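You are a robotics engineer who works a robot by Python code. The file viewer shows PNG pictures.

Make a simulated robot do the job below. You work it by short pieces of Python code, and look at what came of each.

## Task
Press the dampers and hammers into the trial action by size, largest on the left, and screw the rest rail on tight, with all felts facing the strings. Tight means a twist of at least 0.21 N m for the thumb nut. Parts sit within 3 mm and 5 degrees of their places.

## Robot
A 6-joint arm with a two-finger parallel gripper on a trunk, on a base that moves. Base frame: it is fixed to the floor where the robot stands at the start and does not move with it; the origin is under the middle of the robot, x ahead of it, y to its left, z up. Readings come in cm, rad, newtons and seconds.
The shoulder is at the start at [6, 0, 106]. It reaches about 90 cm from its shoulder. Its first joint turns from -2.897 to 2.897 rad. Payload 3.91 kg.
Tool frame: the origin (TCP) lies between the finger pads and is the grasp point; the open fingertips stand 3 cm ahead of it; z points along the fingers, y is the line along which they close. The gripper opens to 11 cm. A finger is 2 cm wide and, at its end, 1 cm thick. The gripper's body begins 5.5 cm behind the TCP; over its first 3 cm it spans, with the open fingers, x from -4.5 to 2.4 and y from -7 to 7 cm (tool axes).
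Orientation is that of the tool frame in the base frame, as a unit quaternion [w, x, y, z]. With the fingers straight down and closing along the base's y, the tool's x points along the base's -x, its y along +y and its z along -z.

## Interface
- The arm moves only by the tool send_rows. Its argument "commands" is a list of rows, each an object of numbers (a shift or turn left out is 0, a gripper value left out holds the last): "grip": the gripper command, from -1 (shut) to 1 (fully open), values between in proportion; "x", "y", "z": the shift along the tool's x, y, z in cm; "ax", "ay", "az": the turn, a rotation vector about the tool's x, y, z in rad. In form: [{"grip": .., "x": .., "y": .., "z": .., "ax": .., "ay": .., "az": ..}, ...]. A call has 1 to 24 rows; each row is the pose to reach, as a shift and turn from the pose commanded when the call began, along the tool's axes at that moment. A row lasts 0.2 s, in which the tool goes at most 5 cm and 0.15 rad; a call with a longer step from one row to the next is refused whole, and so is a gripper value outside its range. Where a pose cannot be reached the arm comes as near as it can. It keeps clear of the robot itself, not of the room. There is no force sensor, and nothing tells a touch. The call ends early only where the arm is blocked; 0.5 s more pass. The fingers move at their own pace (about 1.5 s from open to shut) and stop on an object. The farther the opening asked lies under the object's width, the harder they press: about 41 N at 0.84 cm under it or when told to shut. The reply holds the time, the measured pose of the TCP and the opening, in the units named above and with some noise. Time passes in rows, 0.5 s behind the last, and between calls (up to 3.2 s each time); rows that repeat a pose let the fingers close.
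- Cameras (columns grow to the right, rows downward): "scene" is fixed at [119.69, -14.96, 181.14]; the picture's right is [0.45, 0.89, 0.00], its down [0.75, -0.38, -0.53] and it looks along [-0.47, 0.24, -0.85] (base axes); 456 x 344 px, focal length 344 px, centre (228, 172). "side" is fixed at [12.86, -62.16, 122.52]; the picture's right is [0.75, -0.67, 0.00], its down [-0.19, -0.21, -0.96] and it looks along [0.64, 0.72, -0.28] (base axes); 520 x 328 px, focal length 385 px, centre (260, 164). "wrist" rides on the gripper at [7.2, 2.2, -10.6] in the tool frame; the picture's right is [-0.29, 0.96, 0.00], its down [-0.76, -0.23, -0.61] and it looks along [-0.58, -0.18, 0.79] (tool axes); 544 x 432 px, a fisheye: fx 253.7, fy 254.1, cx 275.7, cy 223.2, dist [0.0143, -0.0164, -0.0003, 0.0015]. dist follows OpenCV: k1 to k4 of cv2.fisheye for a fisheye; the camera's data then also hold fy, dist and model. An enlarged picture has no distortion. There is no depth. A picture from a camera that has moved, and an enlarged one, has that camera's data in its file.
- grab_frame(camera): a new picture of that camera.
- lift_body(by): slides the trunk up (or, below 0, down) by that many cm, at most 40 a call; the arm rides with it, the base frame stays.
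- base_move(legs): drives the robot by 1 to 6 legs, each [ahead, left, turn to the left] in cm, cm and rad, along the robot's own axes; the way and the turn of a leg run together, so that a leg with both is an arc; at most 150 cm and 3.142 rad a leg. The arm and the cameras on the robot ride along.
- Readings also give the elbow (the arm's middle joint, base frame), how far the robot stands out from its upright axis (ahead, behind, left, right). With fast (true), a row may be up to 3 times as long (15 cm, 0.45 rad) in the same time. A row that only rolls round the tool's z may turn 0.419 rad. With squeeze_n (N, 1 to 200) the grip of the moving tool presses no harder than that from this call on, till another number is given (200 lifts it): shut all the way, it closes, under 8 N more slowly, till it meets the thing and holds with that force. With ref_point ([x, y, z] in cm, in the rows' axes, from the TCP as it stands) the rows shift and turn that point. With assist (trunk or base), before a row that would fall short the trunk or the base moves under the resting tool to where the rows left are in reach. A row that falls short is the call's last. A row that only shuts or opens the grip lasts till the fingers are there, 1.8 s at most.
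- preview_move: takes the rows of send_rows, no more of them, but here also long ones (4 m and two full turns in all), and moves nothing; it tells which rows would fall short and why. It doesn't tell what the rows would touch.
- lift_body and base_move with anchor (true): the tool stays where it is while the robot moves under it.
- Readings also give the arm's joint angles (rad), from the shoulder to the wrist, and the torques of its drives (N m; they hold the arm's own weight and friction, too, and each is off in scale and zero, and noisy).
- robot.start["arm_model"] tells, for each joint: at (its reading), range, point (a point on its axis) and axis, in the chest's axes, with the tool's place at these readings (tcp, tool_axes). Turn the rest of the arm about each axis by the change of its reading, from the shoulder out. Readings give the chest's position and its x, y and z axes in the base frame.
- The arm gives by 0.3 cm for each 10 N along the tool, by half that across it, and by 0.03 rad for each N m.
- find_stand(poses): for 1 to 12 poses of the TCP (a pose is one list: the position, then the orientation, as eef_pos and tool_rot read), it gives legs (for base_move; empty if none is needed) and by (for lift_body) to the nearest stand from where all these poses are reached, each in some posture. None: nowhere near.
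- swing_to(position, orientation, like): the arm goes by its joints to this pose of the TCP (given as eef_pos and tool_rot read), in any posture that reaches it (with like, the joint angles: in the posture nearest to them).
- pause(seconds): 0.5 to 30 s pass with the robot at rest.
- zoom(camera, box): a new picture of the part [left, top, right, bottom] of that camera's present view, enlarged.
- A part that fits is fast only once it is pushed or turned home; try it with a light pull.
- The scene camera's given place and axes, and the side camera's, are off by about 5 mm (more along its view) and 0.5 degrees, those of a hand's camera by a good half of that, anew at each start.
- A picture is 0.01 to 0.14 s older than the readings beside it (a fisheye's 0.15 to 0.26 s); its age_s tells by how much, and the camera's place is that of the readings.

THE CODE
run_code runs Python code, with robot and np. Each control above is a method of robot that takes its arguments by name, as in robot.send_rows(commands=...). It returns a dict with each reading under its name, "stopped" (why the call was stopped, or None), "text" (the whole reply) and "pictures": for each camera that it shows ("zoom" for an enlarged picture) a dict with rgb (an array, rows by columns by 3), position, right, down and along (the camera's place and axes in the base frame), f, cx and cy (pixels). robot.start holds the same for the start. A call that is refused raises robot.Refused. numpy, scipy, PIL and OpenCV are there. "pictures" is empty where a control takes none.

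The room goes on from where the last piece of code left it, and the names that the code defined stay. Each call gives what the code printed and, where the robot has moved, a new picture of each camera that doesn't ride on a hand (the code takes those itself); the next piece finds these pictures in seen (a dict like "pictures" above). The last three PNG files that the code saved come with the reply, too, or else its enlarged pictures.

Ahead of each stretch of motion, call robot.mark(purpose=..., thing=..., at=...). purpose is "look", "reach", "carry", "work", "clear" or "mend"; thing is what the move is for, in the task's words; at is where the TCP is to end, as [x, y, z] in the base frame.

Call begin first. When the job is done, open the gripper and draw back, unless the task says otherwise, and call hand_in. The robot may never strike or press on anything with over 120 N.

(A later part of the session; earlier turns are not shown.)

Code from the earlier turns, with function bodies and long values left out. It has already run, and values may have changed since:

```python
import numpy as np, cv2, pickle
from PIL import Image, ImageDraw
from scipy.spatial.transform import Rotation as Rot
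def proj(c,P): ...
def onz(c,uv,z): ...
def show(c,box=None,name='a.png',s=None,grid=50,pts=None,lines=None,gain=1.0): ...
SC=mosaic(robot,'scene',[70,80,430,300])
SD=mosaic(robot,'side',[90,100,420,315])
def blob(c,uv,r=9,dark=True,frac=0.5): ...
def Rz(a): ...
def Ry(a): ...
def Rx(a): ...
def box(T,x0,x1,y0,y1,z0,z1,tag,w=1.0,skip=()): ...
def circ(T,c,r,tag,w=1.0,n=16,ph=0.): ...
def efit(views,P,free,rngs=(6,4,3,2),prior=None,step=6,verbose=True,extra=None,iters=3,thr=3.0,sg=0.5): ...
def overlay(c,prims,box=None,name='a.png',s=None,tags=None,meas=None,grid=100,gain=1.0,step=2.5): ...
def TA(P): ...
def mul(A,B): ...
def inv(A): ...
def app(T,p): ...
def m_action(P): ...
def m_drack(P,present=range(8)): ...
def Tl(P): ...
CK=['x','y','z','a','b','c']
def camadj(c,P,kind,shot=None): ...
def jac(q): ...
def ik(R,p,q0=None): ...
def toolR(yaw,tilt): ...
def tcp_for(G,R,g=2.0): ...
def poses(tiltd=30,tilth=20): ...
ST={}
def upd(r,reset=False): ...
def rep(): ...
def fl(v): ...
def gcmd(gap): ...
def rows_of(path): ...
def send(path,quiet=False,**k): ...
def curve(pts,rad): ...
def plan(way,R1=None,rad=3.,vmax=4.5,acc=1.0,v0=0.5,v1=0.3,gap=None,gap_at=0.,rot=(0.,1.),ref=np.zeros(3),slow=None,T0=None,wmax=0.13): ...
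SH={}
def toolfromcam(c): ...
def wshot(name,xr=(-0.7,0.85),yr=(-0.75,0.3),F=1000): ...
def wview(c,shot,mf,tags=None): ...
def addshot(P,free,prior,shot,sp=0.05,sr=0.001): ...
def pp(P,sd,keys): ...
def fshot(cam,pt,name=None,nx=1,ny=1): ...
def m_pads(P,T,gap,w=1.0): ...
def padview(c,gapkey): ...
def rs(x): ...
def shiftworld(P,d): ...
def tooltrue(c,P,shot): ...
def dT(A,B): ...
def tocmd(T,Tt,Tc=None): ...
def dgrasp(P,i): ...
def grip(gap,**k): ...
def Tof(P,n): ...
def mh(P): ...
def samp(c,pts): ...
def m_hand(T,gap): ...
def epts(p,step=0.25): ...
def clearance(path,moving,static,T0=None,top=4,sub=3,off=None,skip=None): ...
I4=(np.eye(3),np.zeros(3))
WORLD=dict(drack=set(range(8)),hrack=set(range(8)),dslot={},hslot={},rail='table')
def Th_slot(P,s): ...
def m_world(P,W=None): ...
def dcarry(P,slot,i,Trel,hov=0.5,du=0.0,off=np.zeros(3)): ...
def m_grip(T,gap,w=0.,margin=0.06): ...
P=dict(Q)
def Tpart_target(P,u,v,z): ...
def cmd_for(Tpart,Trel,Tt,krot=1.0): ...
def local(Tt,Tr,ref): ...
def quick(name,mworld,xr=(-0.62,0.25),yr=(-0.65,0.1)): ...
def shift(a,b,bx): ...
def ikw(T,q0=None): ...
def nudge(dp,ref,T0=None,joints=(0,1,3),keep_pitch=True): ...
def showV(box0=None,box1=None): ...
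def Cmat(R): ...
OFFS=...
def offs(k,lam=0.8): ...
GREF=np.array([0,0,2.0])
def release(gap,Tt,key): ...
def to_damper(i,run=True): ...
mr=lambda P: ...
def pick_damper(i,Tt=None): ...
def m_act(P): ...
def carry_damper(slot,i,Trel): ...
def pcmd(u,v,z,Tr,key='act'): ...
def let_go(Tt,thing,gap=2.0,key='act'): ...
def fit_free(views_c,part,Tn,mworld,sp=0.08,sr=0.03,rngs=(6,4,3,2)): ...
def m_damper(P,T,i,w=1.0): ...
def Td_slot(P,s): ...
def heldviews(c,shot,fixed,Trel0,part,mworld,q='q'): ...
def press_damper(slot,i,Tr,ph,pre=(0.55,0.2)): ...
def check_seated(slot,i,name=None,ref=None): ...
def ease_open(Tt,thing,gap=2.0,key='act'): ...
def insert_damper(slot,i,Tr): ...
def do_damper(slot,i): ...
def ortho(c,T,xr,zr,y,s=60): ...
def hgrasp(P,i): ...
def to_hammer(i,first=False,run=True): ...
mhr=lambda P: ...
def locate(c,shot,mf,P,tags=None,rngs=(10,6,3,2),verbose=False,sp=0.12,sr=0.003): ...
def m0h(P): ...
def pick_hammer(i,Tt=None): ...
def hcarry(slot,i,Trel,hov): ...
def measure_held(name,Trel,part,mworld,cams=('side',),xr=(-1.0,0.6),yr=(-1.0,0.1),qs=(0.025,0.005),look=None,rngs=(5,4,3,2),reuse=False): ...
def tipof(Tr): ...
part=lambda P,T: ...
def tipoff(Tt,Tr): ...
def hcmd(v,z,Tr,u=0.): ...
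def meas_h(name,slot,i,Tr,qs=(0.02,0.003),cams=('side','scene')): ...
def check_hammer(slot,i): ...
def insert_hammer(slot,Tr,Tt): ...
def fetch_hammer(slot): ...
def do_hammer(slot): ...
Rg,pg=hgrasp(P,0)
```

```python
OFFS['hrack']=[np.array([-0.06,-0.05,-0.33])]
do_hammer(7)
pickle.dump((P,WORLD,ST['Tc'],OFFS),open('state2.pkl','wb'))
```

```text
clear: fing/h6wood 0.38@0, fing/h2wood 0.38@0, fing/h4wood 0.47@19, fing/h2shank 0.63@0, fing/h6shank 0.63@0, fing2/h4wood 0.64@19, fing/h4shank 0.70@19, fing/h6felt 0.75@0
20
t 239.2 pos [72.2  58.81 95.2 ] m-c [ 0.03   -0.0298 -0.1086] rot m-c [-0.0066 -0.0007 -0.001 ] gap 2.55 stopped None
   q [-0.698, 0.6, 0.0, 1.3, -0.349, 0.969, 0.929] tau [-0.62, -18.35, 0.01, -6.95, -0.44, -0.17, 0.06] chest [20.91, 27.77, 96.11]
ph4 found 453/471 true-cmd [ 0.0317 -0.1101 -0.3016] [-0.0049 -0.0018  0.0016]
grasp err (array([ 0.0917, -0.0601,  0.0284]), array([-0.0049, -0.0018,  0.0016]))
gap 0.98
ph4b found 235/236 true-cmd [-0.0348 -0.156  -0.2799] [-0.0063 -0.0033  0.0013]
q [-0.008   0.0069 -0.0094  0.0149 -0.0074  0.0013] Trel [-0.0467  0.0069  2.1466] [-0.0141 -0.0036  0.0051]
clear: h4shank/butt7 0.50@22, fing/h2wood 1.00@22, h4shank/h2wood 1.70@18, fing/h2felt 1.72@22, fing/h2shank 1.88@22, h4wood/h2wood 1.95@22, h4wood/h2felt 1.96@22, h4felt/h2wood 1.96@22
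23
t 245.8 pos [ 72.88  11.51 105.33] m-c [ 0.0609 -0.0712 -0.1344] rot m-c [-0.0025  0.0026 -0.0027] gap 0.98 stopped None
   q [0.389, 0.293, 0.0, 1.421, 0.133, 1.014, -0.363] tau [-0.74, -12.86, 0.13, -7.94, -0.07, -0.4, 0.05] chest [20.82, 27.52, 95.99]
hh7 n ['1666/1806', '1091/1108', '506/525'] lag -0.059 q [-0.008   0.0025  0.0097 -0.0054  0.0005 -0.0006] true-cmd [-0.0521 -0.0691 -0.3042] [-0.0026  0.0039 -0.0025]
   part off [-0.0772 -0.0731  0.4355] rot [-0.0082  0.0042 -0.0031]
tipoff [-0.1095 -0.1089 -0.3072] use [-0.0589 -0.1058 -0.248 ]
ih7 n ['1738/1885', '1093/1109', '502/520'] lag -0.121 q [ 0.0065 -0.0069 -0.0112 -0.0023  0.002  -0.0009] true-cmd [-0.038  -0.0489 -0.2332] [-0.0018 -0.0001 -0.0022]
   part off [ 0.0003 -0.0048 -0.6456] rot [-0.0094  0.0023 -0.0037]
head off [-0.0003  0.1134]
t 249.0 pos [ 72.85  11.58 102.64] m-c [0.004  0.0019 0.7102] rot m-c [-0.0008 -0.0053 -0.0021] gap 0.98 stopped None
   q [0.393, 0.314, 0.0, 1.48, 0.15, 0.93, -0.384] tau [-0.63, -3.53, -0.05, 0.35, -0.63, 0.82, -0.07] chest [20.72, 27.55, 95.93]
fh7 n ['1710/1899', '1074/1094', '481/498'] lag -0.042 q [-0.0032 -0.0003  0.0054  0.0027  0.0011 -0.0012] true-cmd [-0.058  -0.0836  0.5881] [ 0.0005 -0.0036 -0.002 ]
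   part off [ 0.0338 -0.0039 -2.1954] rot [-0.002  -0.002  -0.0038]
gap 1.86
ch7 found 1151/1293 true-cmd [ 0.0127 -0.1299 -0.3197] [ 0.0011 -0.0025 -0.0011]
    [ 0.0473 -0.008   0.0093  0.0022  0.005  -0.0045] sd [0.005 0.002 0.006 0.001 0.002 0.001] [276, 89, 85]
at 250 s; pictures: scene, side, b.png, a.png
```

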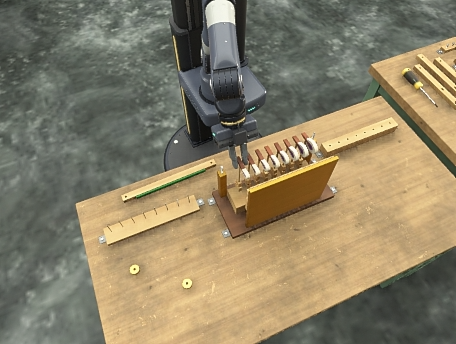

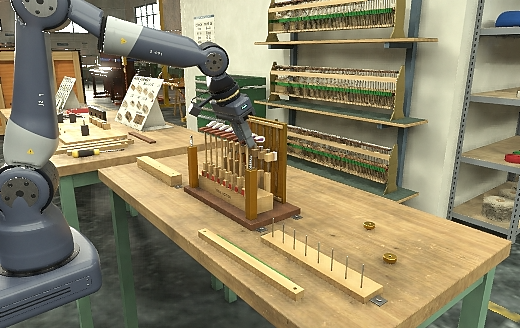

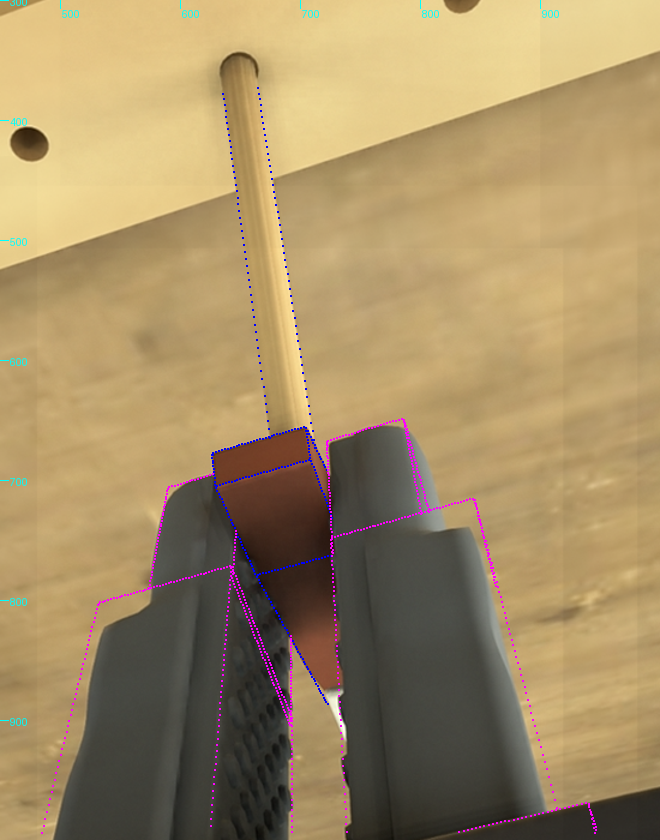

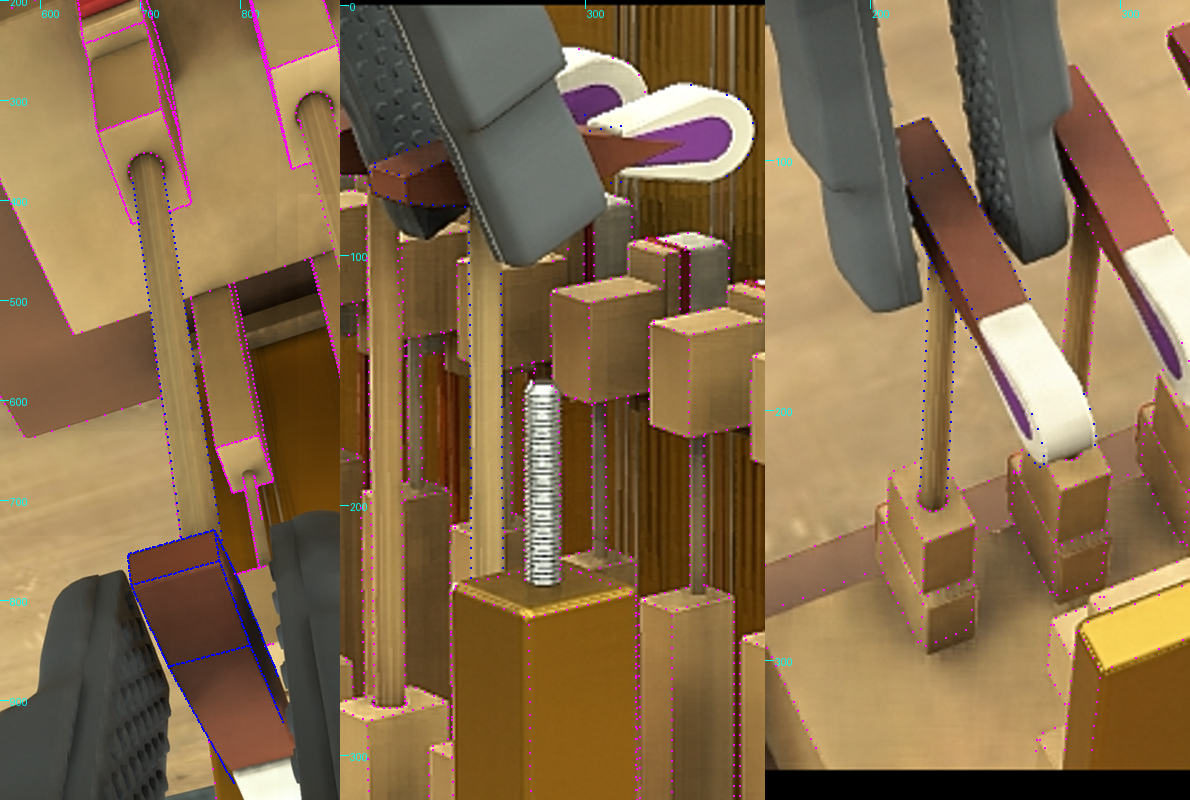

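```python
def m_rail(P,T,w=1.0,bottom=True):
    return [box(T,-P['lu'],P['lu'],-P['ll'],P['ll'],-P['lt'],0,'rail',w=w,skip=() if bottom else (0,4,8,9)),box(T,P['lu'],P['lf'],-P['lfl'],P['lfl'],P['lf0'],P['lf1'],'railfelt',w=0.4*w),
            circ(T,(0,P['lhv'],0),P['lr'],'railhole',w=w),circ(T,(0,-P['lhv'],0),P['lr'],'railhole',w=w)]
P['lt']=1.45
mrl=lambda P:m_rail(P,Tl(P))
V=[(lambda P:camadj(SC,P,'sc'),mrl,None),(lambda P:camadj(SD,P,'sd'),mrl,None),wview(SH['s2'],'s2',mrl),wview(SH['s0'],'s0',mrl)]
f0={k:0.1 for k in('lu','ll','lt','lh','lf','lfl','lf0','lf1','lhv','lr','Lx','Ly')}; f0['Lyaw']=0.01
Q,sd,M=efit(V,P,f0,rngs=(4,3,2),step=4); pp(Q,sd,f0); P.update(Q); print('table z',P['zt']+P['lh']-P['lt'])
fs=fshot('side',[57.7,-18,80.5]); overlay(camadj(fs,P,'sd'),mrl(P),[100,60,420,290],'a.png',step=5)
zz=np.arange(17.6,19,0.01); sdc=camadj(SD,P,'sd')
for s_ in(1,-1):
    v_=samp(sdc,app(TA(P),np.c_[0*zz+P['su'],0*zz+s_*P['sv'],zz]))[:,2]; print(v_[::6].round(0))
print(zz[::6]); print({k:round(P[k],3) for k in('su','sv','sr','pz','hseat','hh','hth','ht0','ht1')})
ims=[show(sdc,[u-25,v-20,u+25,v+30],None,s=10,grid=0,pts=proj(sdc,app(TA(P),[(P['su'],s_*P['sv'],z) for z in(18.0,18.4)]))) for s_ in(1,-1) for u,v in[proj(sdc,app(TA(P),(P['su'],s_*P['sv'],18.2)))]]
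Image.fromarray(np.hstack([np.array(i) for i in ims])).save('b.png')
```

```text
rng 4  366:0.19 336:0.28 302:0.29 184:0.23
rng 3  367:0.22 338:0.25 302:0.28 182:0.21
rng 2  367:0.21 338:0.22 286:0.26 181:0.21
lu 1.0882±0.0031; ll 16.3880±0.0032; lt 1.5413±0.0089; lh 1.6112±0.0031; lf 1.6777±0.0157; lfl 12.1946±0.0221; lf0 -1.3742±0.0529; lf1 -0.1965±0.0204; lhv 15.1001±0.0034; lr 0.3610±0.0024; Lx 58.0011±0.0026; Ly -6.0763±0.0025; Lyaw -0.0248±0.0002
table z 79.8672456367782
[217. 127. 247. 136. 201. 178. 148. 223. 110. 231. 158. 254. 250. 139. 141. 158. 144. 136. 141. 140. 131. 143. 132. 146.]
[165. 156. 252. 238. 197. 174. 146. 245. 206. 181. 186. 253. 243. 154. 114.  39.  23.  20.  19.  20.  18.  19.  18.  19.]
[17.6  17.66 17.72 17.78 17.84 17.9  17.96 18.02 18.08 18.14 18.2  18.26 18.32 18.38 18.44 18.5  18.56 18.62 18.68 18.74 18.8  18.86 18.92 18.98]
{'su': -2.207, 'sv': 15.101, 'sr': 0.294, 'pz': 14.862, 'hseat': 20.815, 'hh': 0.492, 'hth': 0.227, 'ht0': -2.01, 'ht1': -0.674}
at 250 s; pictures: a.png, b.png
```

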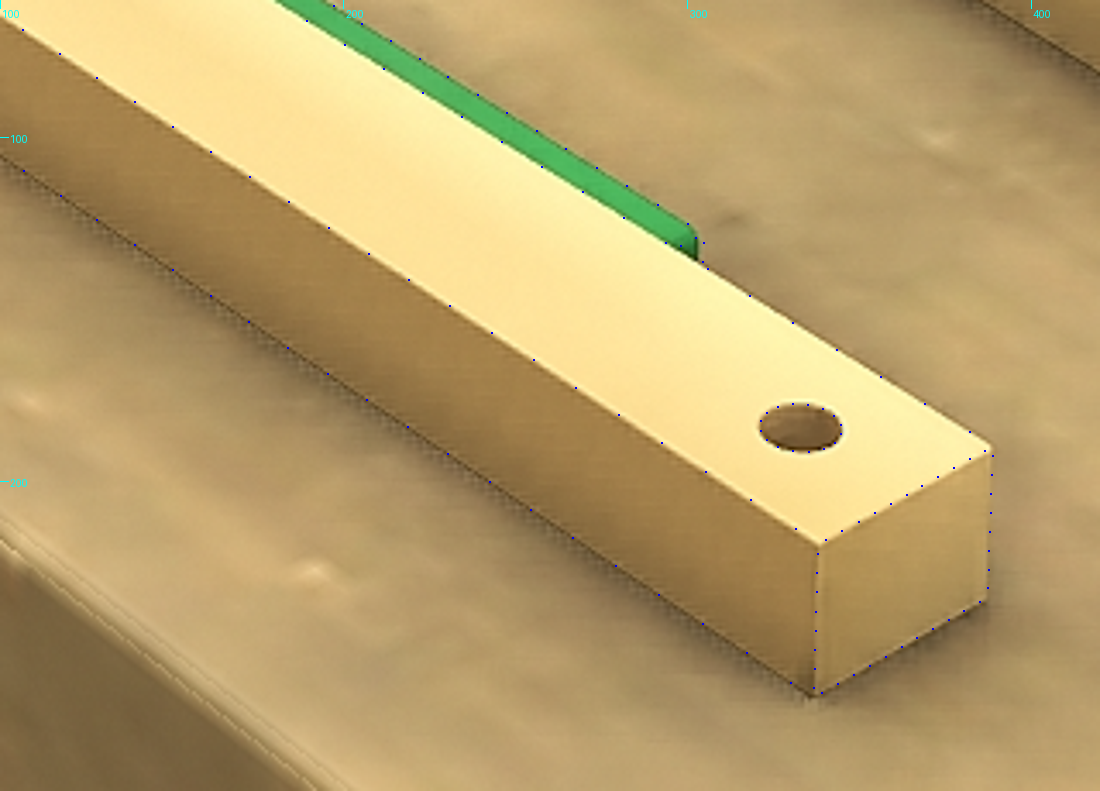

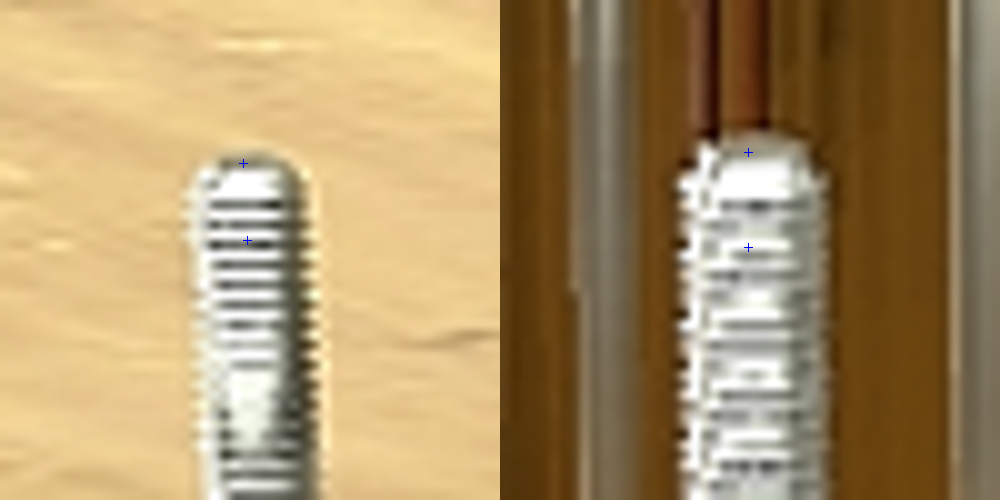

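```python
P['sz']=18.42+0.15; P['lt']=1.58
TILTL=np.radians(8)
def lgrasp(P):
    R=toolR(P['Lyaw']-np.pi/2,TILTL); return R,app(Tl(P),(0,13.5,-P['lt']+0.45))-3*R[:,2]
A=TA(P); R0,p0=ST['Tc']; G0=app(ST['Tc'],GREF); R,p=lgrasp(P); G=p+2*R[:,2]-np.array([-0.05,-0.08,-0.17])
way=[G0-6*R0[:,2],app(A,(-14,-13.5,21)),G-8*R[:,2],G]
path=plan(way,R,rad=[3,7,4],ref=GREF,gap=3.8,gap_at=8,slow=[(0,1.5,1.2),(-2,0,1.0)],v0=0.5,v1=0.1,acc=1.1,vmax=4.7,rot=(0.09,0.9),wmax=0.145)
print(len(path)); out=clearance(path,m_hand(I4,2.0),m_world(P),top=10,off=(np.eye(3),offs('act')),skip=lambda a,b:b[:4]=='rail')
out=clearance(path[4:],m_hand(I4,3.8),m_world(P),top=10,T0=path[3][:2],off=(np.eye(3),offs('act')))
print(robot.preview_move(commands=rows_of(path[:24]))['text']); print(ikw((R,p),np.array([0.6,0.5,0,1.7,0,1.0,1.0])))
```

```text
19
clear: fing/h2wood 0.38@1, fing/h4wood 0.38@1, fing/h4shank 0.63@0, fing/h2shank 0.63@0, fing2/h2wood 0.78@0, fing2/h4wood 0.82@0, fing/h2felt 0.92@0, fing/h4felt 1.14@0, fing2/h2shank 1.71@0, fing2/h4shank 1.76@0
clear: fing/railfelt 0.34@14, fing/rail 0.77@14, fing2/rail 1.02@14, fing2/railfelt 1.53@14, fing/h2wood 3.20@1, fing/h4wood 3.20@1, fing/h6wood 3.22@0
every row is in reach
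[ 0.4996  0.4898  0.      1.8743 -0.1891  0.7232  1.2421]
at 250 s; pictures: scene, side
```

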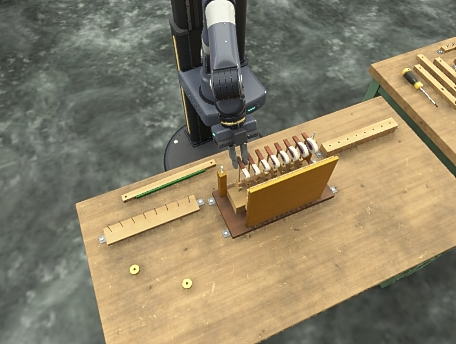

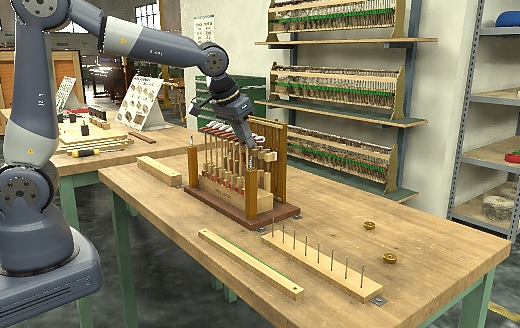

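```python
robot.mark(purpose='reach',thing='rest rail',at=fl(path[-1][1])); send(path)
mrl=lambda P:m_rail(P,Tl(P))+m_action(P)+m_drack(P,())
c=wshot('pl',(-0.9,0.9),(-0.8,0.25),F=900); Tt=locate(c,'pl',mrl,P); print(dT(Tt,lgrasp(P)))
v=wview(c,'pl',mrl); overlay(v[0](P),v[1](P),None,'a.png')
fs=fshot('side',Tt[1]+[0,0,0]); overlay(camadj(fs,P,'sd'),mrl(P)+m_grip(Tt,ST['gap']),None,'b.png',step=5)
```

```text
t 254.1 pos [58.71  7.83 84.37] m-c [ 0.3137 -0.087   0.9506] rot m-c [ 0.0005 -0.0268  0.0068] gap 3.82 stopped None
   q [0.503, 0.463, 0.0, 1.869, -0.166, 0.73, 1.216] tau [1.29, -2.91, 0.61, 3.74, -0.44, 1.67, -0.11] chest [20.82, 27.58, 96.15]
pl found 46/302 true-cmd [ 0.5093 -0.5468  0.2095] [ 0.0036 -0.0205 -0.0012]
(array([ 0.5593, -0.4668,  0.3795]), array([ 0.0036, -0.0205, -0.0012]))
at 254 s; pictures: scene, side, a.png, b.png
```

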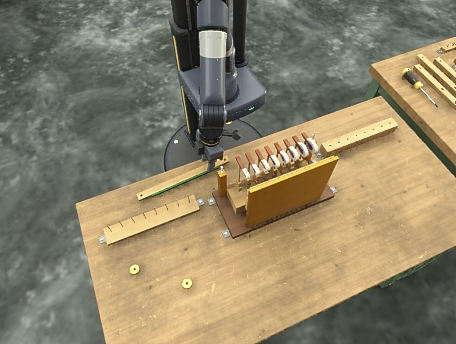

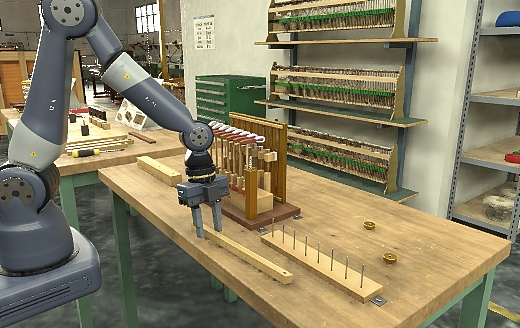

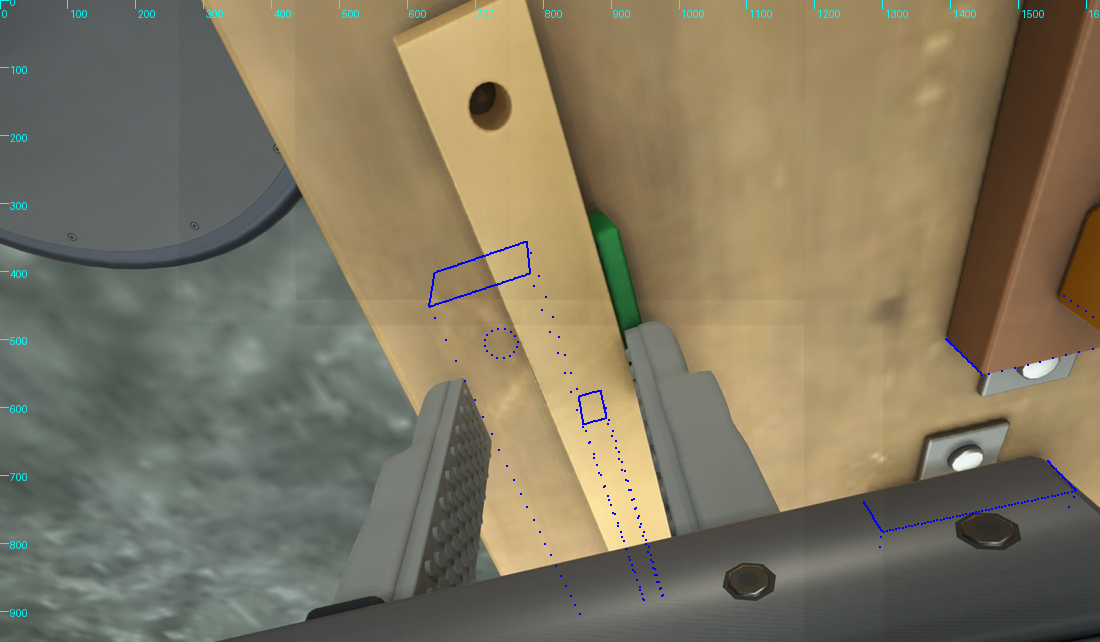

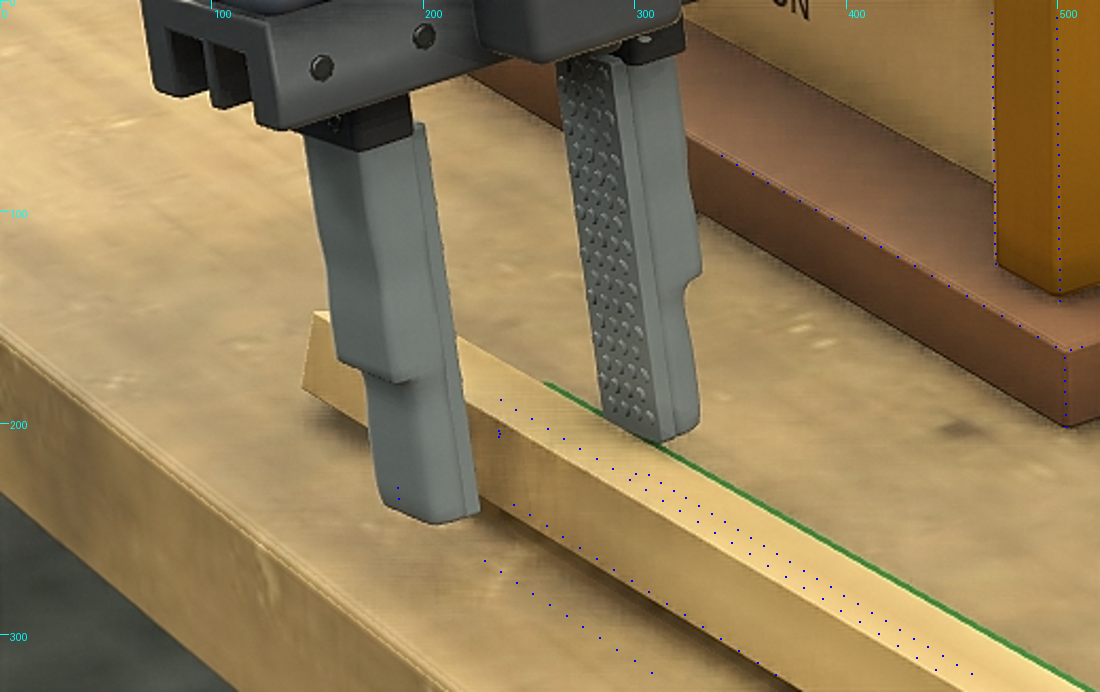

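```python
R,p=ST['Tc']
robot.mark(purpose='mend',thing='rest rail',at=fl(p-3.4*R[:,2]))
send([(R,p-d*R[:,2],None) for d in(0.5,1.1,1.8,2.6,3.2,3.4,3.4)])
fs=fshot('side',[59,-1,81],'l2side',2,2); fc=fshot('scene',[59,-1,81],'l2scene',2,1)
c=wshot('l2',(-0.9,0.9),(-0.9,0.25),F=900)
show(fs,None,'a.png',grid=100); show(fc,None,'b.png',grid=100); show(c,None,'c.png',grid=100)
```

```text
t 255.5 pos [58.35  8.2  86.83] m-c [-0.0581 -0.19    0.0437] rot m-c [-0.0006 -0.0002  0.0021] gap 3.78 stopped None
   q [0.487, 0.405, 0.0, 1.85, -0.171, 0.831, 1.225] tau [-0.8, -12.53, 0.02, -5.5, -0.26, 0.06, 0.03] chest [20.85, 27.54, 96.11]
at 256 s; pictures: scene, side, a.png, b.png, c.png
```

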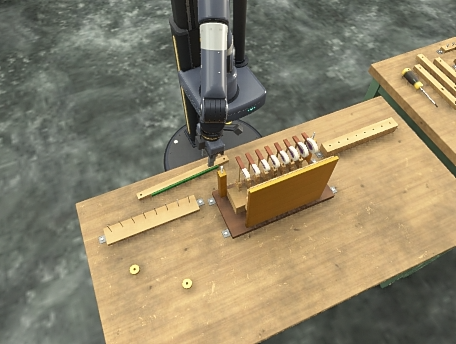

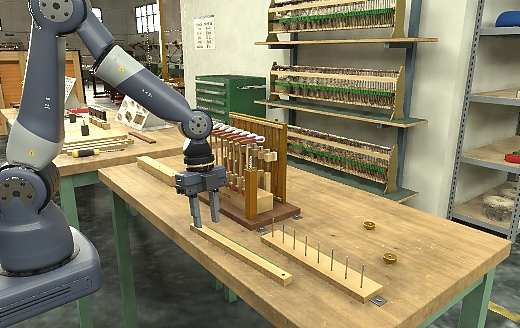

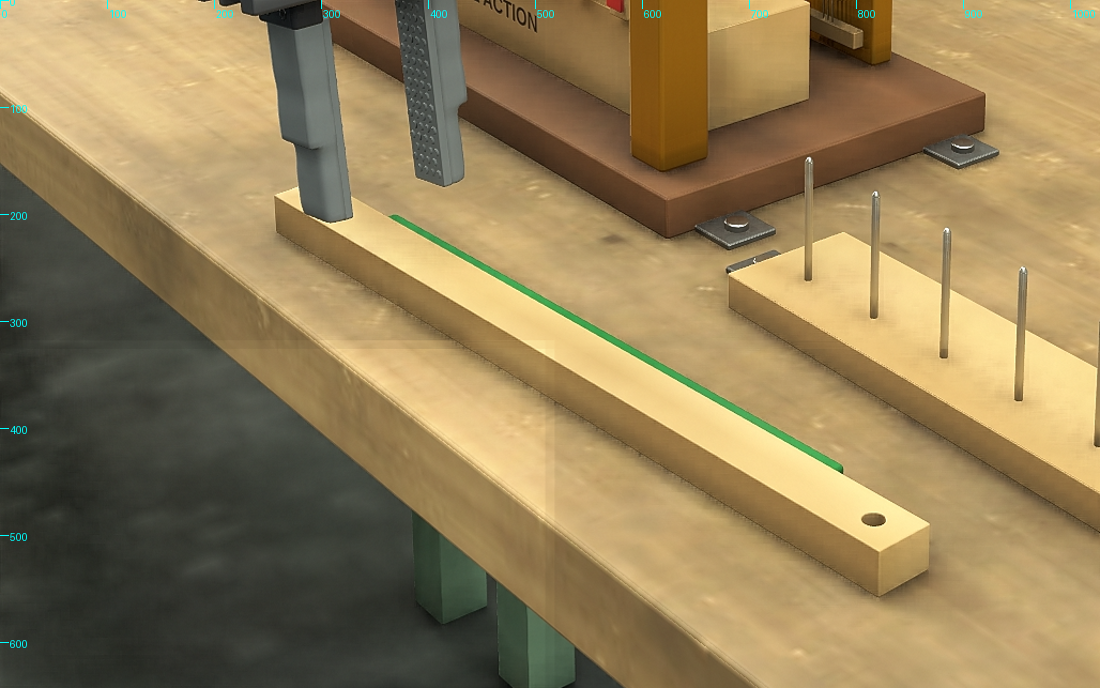

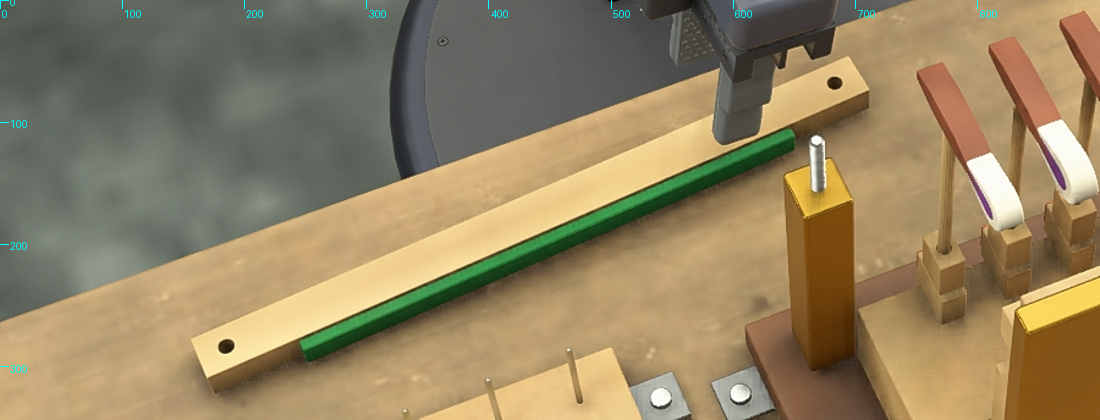

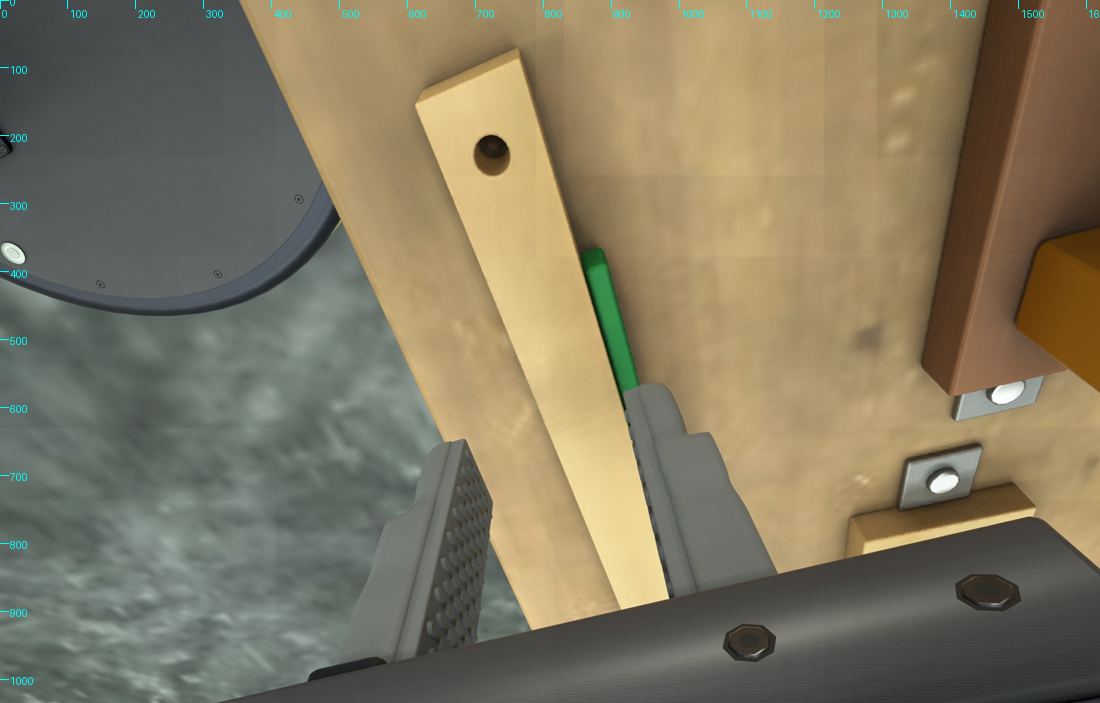

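```python
fcc=camadj(fc,P,'sc'); s_=1100/fc['rgb'].shape[1]; zt_=P['zt']+P['lh']
hl=onz(fcc,blob(fc,(835/s_,83/s_),r=11)[0],zt_); hr=onz(fcc,blob(fc,(226/s_,346/s_),r=11)[0],zt_); print(hl,hr,np.linalg.norm(hl-hr))
print('before',P['Lx'],P['Ly'],P['Lyaw'])
P['Lx'],P['Ly']=(hl+hr)[:2]/2; P['Lyaw']=-np.arctan2(*(hl-hr)[:2])
Tt=locate(c,'l2',lambda P:m_action(P)+m_drack(P,()),P)
g=m_grip(Tt,ST['gap']); mr2=lambda P:m_rail(P,Tl(P))+g
V=[(lambda P:camadj(fc,P,'sc'),mr2,None),(lambda P:camadj(fs,P,'sd'),mr2,None)]
Q,sd,M=efit(V,P,{'Lx':0.3,'Ly':0.3,'Lyaw':0.02},rngs=(6,4,3,2),step=4); pp(Q,sd,['Lx','Ly','Lyaw']); P.update(Q)
Tt=locate(c,'l2',mrl,P)
v=wview(c,'l2',mrl); overlay(v[0](P),v[1](P),None,'a.png')
Tg=lgrasp(P); print(Tg[1]-Tt[1])
```

```text
[58.9488 13.6301 81.4085] [ 59.2053 -16.5734  81.4085] 30.204599735140928
before 58.001130381987586 -6.076286328478476 -0.024805947956315074
l2 found 98/106 true-cmd [-0.23   -0.1437 -0.0817] [-0.0024  0.0027  0.0081]
rng 6  361:0.28 306:0.19
rng 4  361:0.28 306:0.18
rng 3  361:0.28 306:0.19
rng 2  359:0.27 306:0.19
Lx 59.0670±0.0035; Ly -1.4678±0.0036; Lyaw 0.0083±0.0003
l2 found 283/321 true-cmd [-0.1411 -0.163  -0.1819] [-0.0043  0.0018  0.0041]
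[ 0.6851  4.2222 -3.355 ]
at 256 s; pictures: a.png
```

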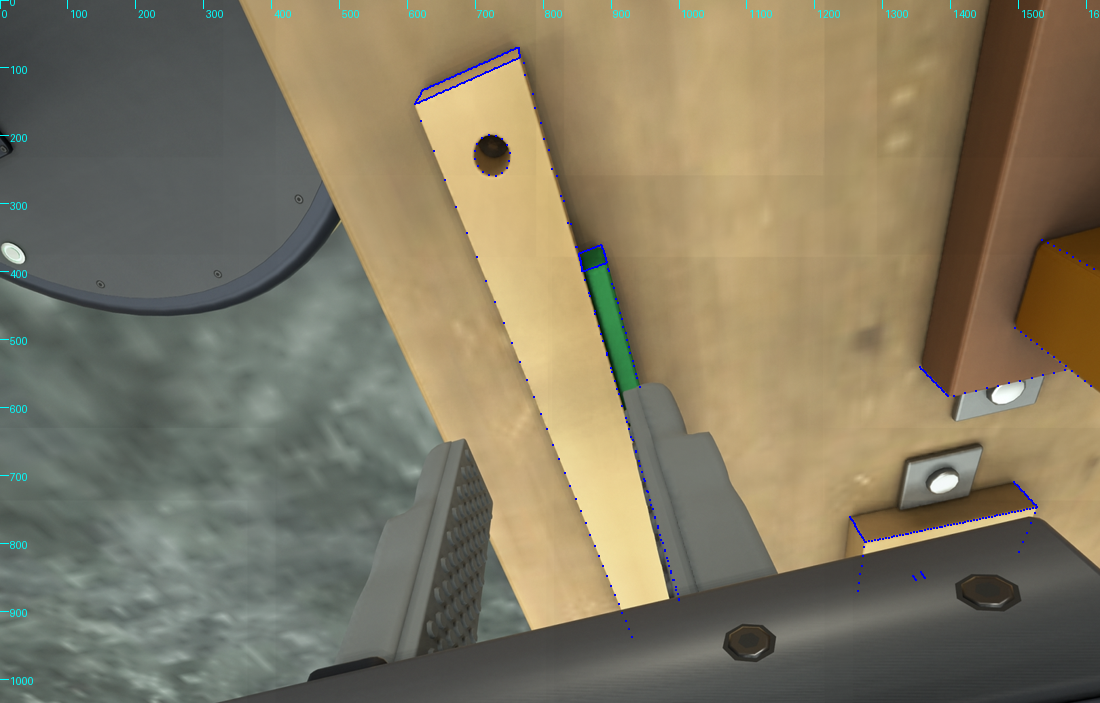

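```python
oL=Tt[1]-ST['Tc'][1]; R,p=lgrasp(P); G=p+2*R[:,2]-oL
path=plan([G-3.0*R[:,2],G],R,rad=1.6,ref=GREF,slow=[(-1.5,0,0.8)],v0=0.4,v1=0.08,acc=0.9,rot=(0,0.6))
out=clearance(path,m_hand(I4,3.8),m_world(P),top=4,off=(np.eye(3),oL)); print(len(path))
robot.mark(purpose='reach',thing='rest rail',at=fl(path[-1][1])); send(path+path[-1:])
c=wshot('pl',(-0.9,0.9),(-0.8,0.25),F=900); Tt=locate(c,'pl',mrl,P); e=dT(Tt,lgrasp(P)); print(e)
v=wview(c,'pl',mrl); overlay(v[0](P),v[1](P),None,'a.png')
fs=fshot('side',Tt[1]+[0,0,0]); overlay(camadj(fs,P,'sd'),mrl(P)+m_grip(Tt,ST['gap']),None,'b.png',step=5)
```

```text
clear: fing/railfelt 0.29@6, fing/rail 0.80@3, fing2/rail 1.08@6, fing2/railfelt 1.56@6
7
t 257.3 pos [59.12 12.59 83.26] m-c [ 0.0268 -0.0222 -0.1713] rot m-c [-0.0048 -0.0023  0.0004] gap 3.78 stopped None
   q [0.367, 0.461, 0.0, 1.92, -0.204, 0.721, 1.356] tau [0.08, -13.21, 0.31, -4.24, -0.24, 0.05, -0.04] chest [20.86, 27.55, 96.11]
pl found 165/175 true-cmd [-0.0491 -0.0583 -0.1629] [-0.0011  0.0018 -0.0013]
(array([0.092 , 0.1047, 0.019 ]), array([-0.0011,  0.0018, -0.0013]))
at 257 s; pictures: scene, side, a.png, b.png
```

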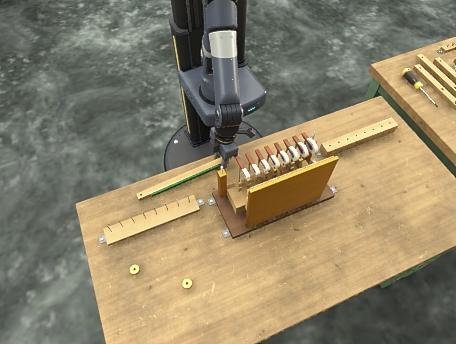

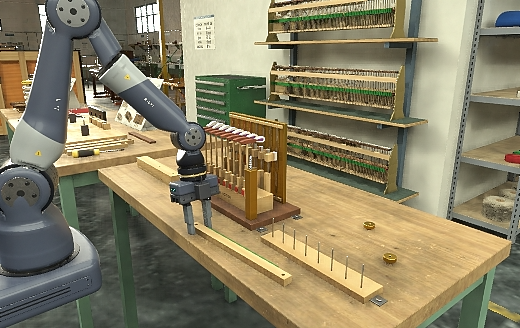

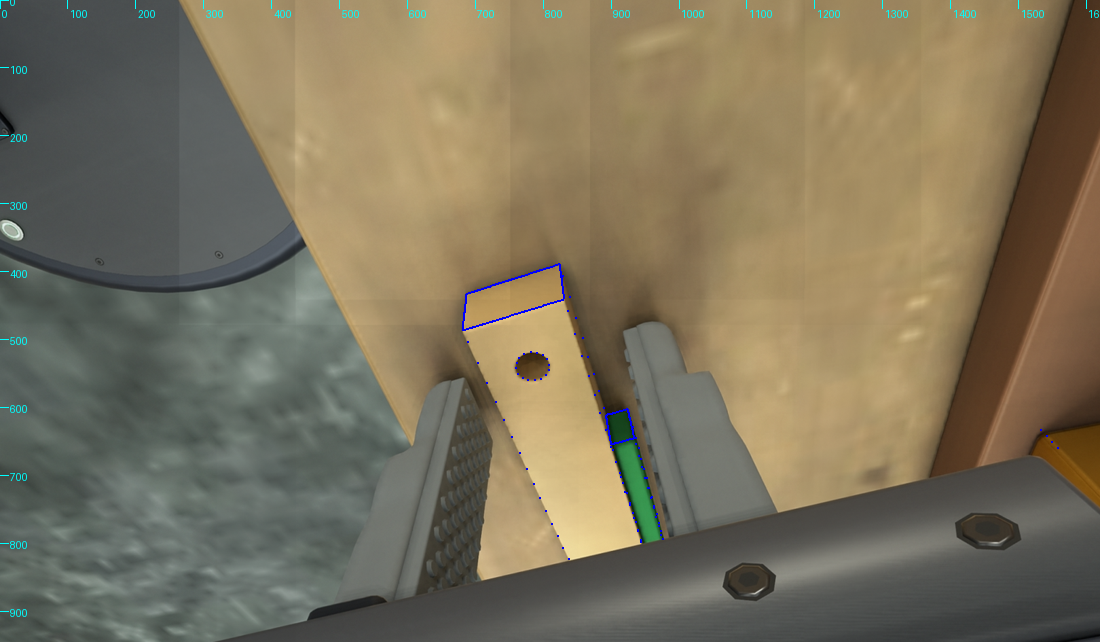

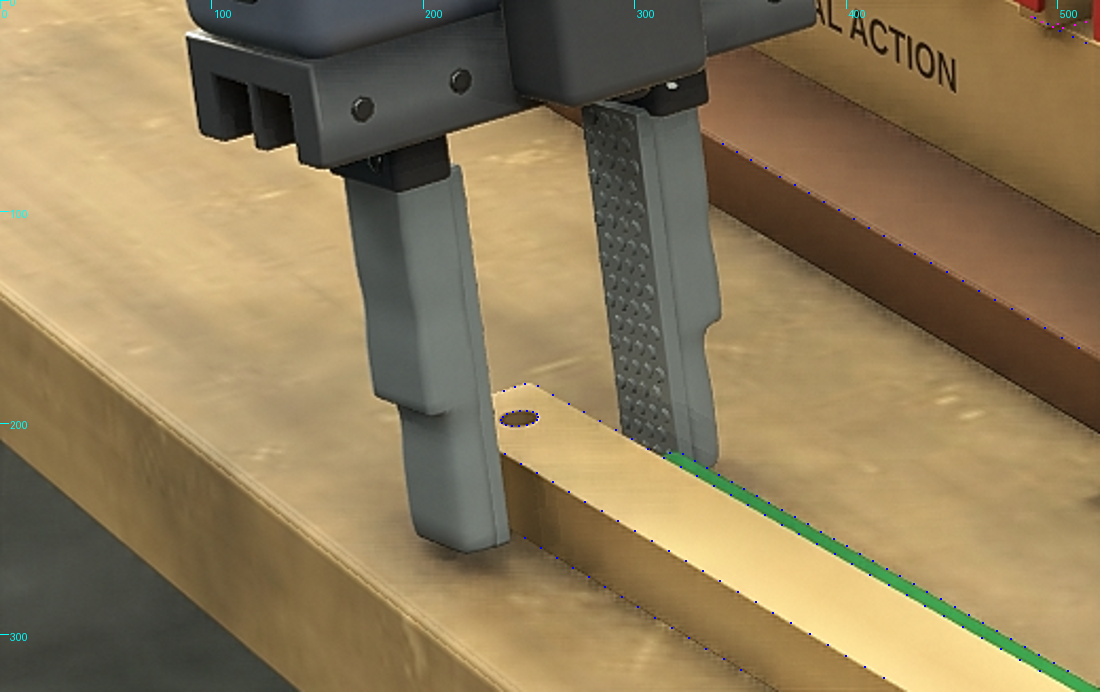

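```python
grip(0); assert 2.0<ST['gap']<2.3
Trel=mul(inv(Tt),Tl(P)); Trel=(Ry(np.arctan2(-Trel[0][2,1],Trel[0][0,1]))@np.array([[0,1,0],[1,0,0],[0,0,-1.]]),Trel[1]*[1,0,1]); print(Trel,mul(inv(Tt),Tl(P)))
R,p=ST['Tc']; robot.mark(purpose='carry',thing='rest rail',at=fl(app(TA(P),(-2.2,14,18.3))))
send([(R,p+[0,0,z],None) for z in(0.3,0.9,1.8,2.9,3.7,4.0)])
def rail_views(name,Tp,mworld,wrist=True):
    ends=[app(Tp,(0,s_*14.5,-0.5)) for s_ in(1,-1)]; fx=[]
    for k in('side','scene'):
        for j,e_ in enumerate(ends): fx.append(fshot(k,e_,'%s%s%d'%(name,k,j)))
    return fx
def measure_rail(name,Trel,mworld,qs=(0.08,0.02),rngs=(12,8,5,3,2)):
    c=wshot(name,(-0.9,0.9),(-0.8,0.25),F=900); Tn=toolfromcam(c); Tg=(ST['Tc'][0],ST['Tc'][1]+oL); Tp=mul(Tg,Trel)
    fx=rail_views(name,Tp,mworld); g=m_grip(Tg,ST['gap'],margin=0.2)
    # the rail's pose in the world from the fixed cameras, turned about the grip
    piv=(np.eye(3),np.array([0,13.5,-0.6]))
    Tz=lambda P:mul(mul(mul(Tp,piv),Tof(P,'z')),inv(piv))
    for k in CK: P['z'+k]=0.
    f0={}; addshot(P,f0,{},'z',0.15,0.01)
    mf=lambda P:[dict(x,w=0) for x in mworld(P)]+m_rail(P,Tz(P))+g
    V=[((lambda f:(lambda P:camadj(f,P,f['kind'])))(f),mf,None) for f in fx]
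    Q,sd,M=efit(V,P,f0,rngs=rngs,step=4,verbose=False,prior={k:0. for k in f0}); P.update({k:Q[k] for k in f0})
    print(name,[len(m[0]) for m in M],'z',np.array([Q[k] for k in f0]),'sd',np.array([sd[k] for k in f0]))
    ims=[overlay(v[0](P),v[1](P),[c_['rgb'].shape[1]//2-140,c_['rgb'].shape[0]//2-100,c_['rgb'].shape[1]//2+140,c_['rgb'].shape[0]//2+100],None,s=2.2,step=5) for v,c_ in zip(V,fx)]
    Image.fromarray(np.vstack([np.hstack([np.array(i) for i in ims[:2]]),np.hstack([np.array(i) for i in ims[2:]])])).save('a.png')
    T=Tz(P); L=mul(inv(TA(P)),T)
    for s_,n in((1,'left'),(-1,'right')): print('  ',n,'hole bottom rel. stud top',app(L,(0,s_*P['lhv'],-P['lt']))-[P['su'],s_*P['sv'],18.42])
    print('   rot',Rot.from_matrix(L[0]).as_rotvec())
    return T
WORLD['rail']='hand'
Tr_=measure_rail('r1',Trel,lambda P:m_act(P)+m_drack(P,()))
```

```text
t 258.1 pos [59.14 12.55 83.41] m-c [ 0.0468 -0.0622 -0.0213] rot m-c [-0.0061 -0.0009 -0.0011] gap 2.09 stopped None
   q [0.365, 0.461, 0.0, 1.918, -0.204, 0.723, 1.358] tau [-0.42, -12.38, -0.01, -4.01, -0.15, 0.05, 0.04] chest [20.85, 27.55, 96.11]
(array([[ 0.    ,  0.9901, -0.1403],
       [ 1.    ,  0.    ,  0.    ],
       [ 0.    , -0.1403, -0.9901]]), array([-13.622 ,  -0.    ,   3.8085])) (array([[ 0.0011,  0.9901, -0.1403],
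       [ 1.    , -0.0013, -0.0018],
       [-0.002 , -0.1403, -0.9901]]), array([-13.622 ,  -0.0707,   3.8085]))
t 259.6 pos [59.07 12.63 87.37] m-c [-0.0232  0.0178 -0.0613] rot m-c [-0.0019  0.0005 -0.0012] gap 2.09 stopped None
   q [0.367, 0.367, 0.0, 1.881, -0.175, 0.852, 1.318] tau [-0.87, -11.85, 0.02, -5.63, -0.44, 0.08, 0.07] chest [20.85, 27.55, 96.11]
r1 [110, 158, 135, 160] z [ 0.0911  0.158   0.0574  0.0027 -0.001  -0.0027] sd [0.0082 0.0045 0.0079 0.0003 0.0031 0.0004]
   left hole bottom rel. stud top [-12.5859 -24.2613 -14.3449]
   right hole bottom rel. stud top [-10.442  -24.1837 -14.4599]
   rot [ 0.0038 -0.0008  0.071 ]
at 260 s; pictures: scene, side, a.png
```

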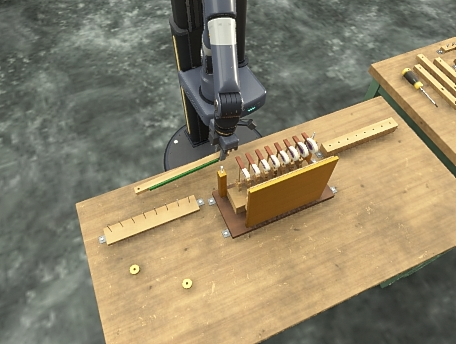

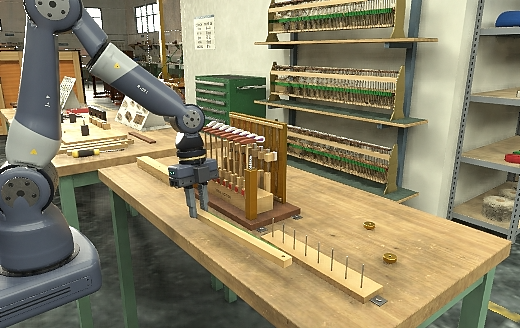

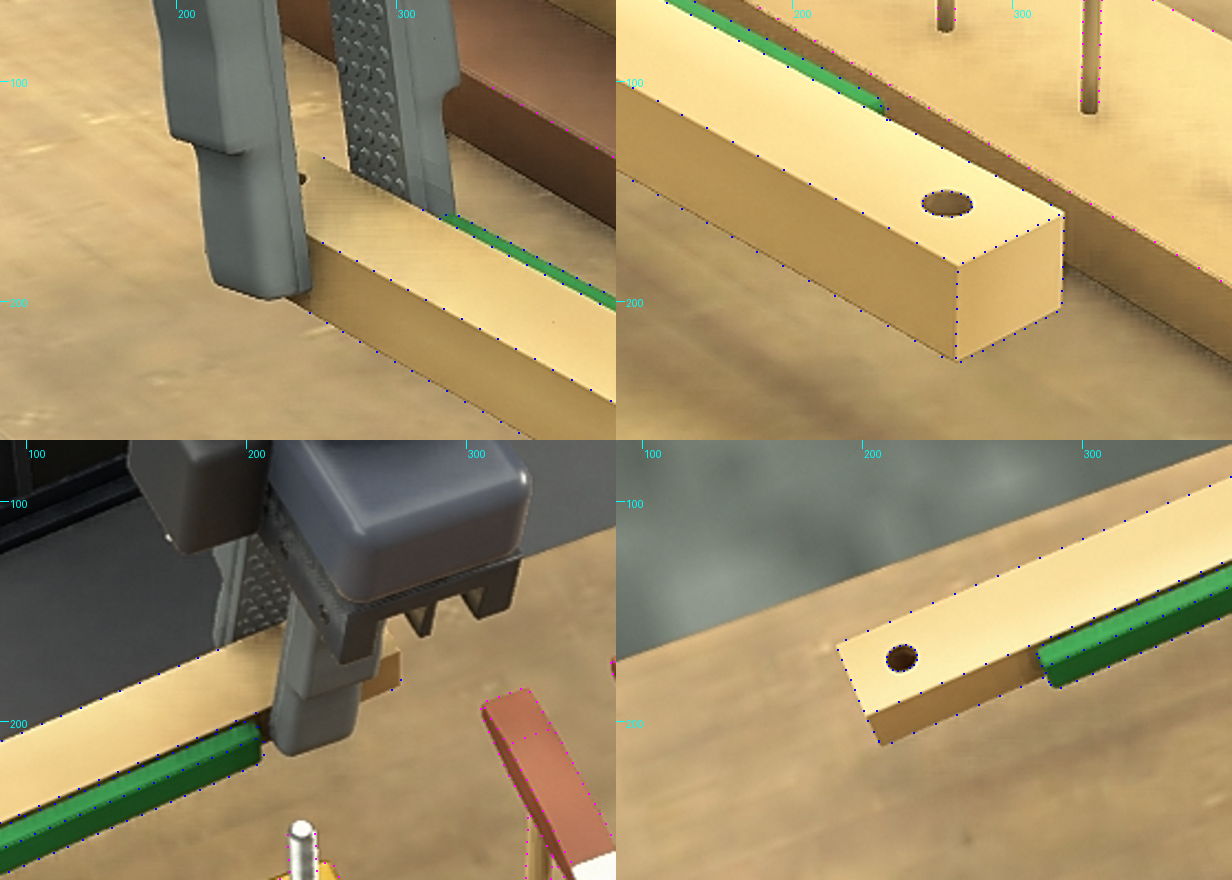

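```python
Trc=mul(inv(ST['Tc']),Tr_)
def rail_at(u,zb,dv=0.,yaw=0.,roll=0.): return mul(TA(P),(Rz(yaw)@Rx(roll),np.array([u,dv,zb+P['lt']])))
Tgt=rail_at(-4.5,18.62); R1=Tgt[0]@Trc[0].T; o=app(ST['Tc'],Trc[1])
way=[app(TA(P),(-12.5,-12,14)),app(TA(P),(-9.5,0,20.2)),Tgt[1]]
path=plan(way,R1,rad=[6,3.5],ref=Trc[1],slow=[(-2,0,0.9)],v0=0.4,v1=0.08,acc=0.8,vmax=3.8,rot=(0,0.75))
mov=m_hand(I4,2.1)+[x for x in m_rail(P,Trc) if x['k']=='p']
out=clearance(path,mov,m_world(P),top=6); print(len(path))
# the further way: under the tails and down the studs
for u_,z_ in((-2.21,18.6),(-2.21,14.87)):
    T=mul(rail_at(u_,z_),inv(Trc)); out=clearance([(T[0],T[1],None)],mov,m_world(P),T0=T,top=8,skip=lambda a,b:a=='rail' and b in('stud','post'))
robot.mark(purpose='carry',thing='rest rail',at=fl(path[-1][1])); send(path+path[-1:])
Trel=(Trc[0],Trc[1]); oL=np.zeros(3)
Tr_=measure_rail('r2',Trc,m_act)
```

```text
clear: fing/stud 0.58@14, railfelt/h4wood 0.81@14, railfelt/h6wood 0.81@14, railfelt/h2wood 0.81@14, railfelt/h5wood 0.81@14, railfelt/h3wood 0.81@14
15
clear: rail/h0wood 0.23@0, rail/h6wood 0.23@0, rail/h2wood 0.23@0, rail/h4wood 0.23@0, rail/h5wood 0.23@0, rail/h1wood 0.23@0, rail/h7wood 0.23@0, rail/h3wood 0.23@0
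clear: railfelt/h3shank 0.26@0, railfelt/h0shank 0.26@0, railfelt/h7shank 0.26@0, railfelt/h6shank 0.26@0, railfelt/h1shank 0.26@0, railfelt/h2shank 0.26@0, railfelt/h5shank 0.27@0, railfelt/h4shank 0.27@0
t 262.9 pos [ 70.86  36.16 101.79] m-c [-0.0199  0.0007 -0.1902] rot m-c [-0.0039  0.0004  0.0017] gap 2.09 stopped None
   q [-0.246, 0.447, 0.0, 1.278, -0.14, 1.466, 1.902] tau [-0.63, -16.45, 0.13, -7.23, -0.5, 0.09, 0.1] chest [20.89, 27.6, 96.11]
r2 [171, 224, 103, 152] z [ 0.028   0.0159 -0.1829 -0.0035  0.0025  0.0039] sd [0.0098 0.0047 0.0082 0.0004 0.0035 0.0004]
   left hole bottom rel. stud top [-2.2732  0.0118  0.0115]
   right hole bottom rel. stud top [-2.1567  0.0134  0.1171]
   rot [-0.0035  0.0025  0.0039]
at 263 s; pictures: scene, side, a.png
```

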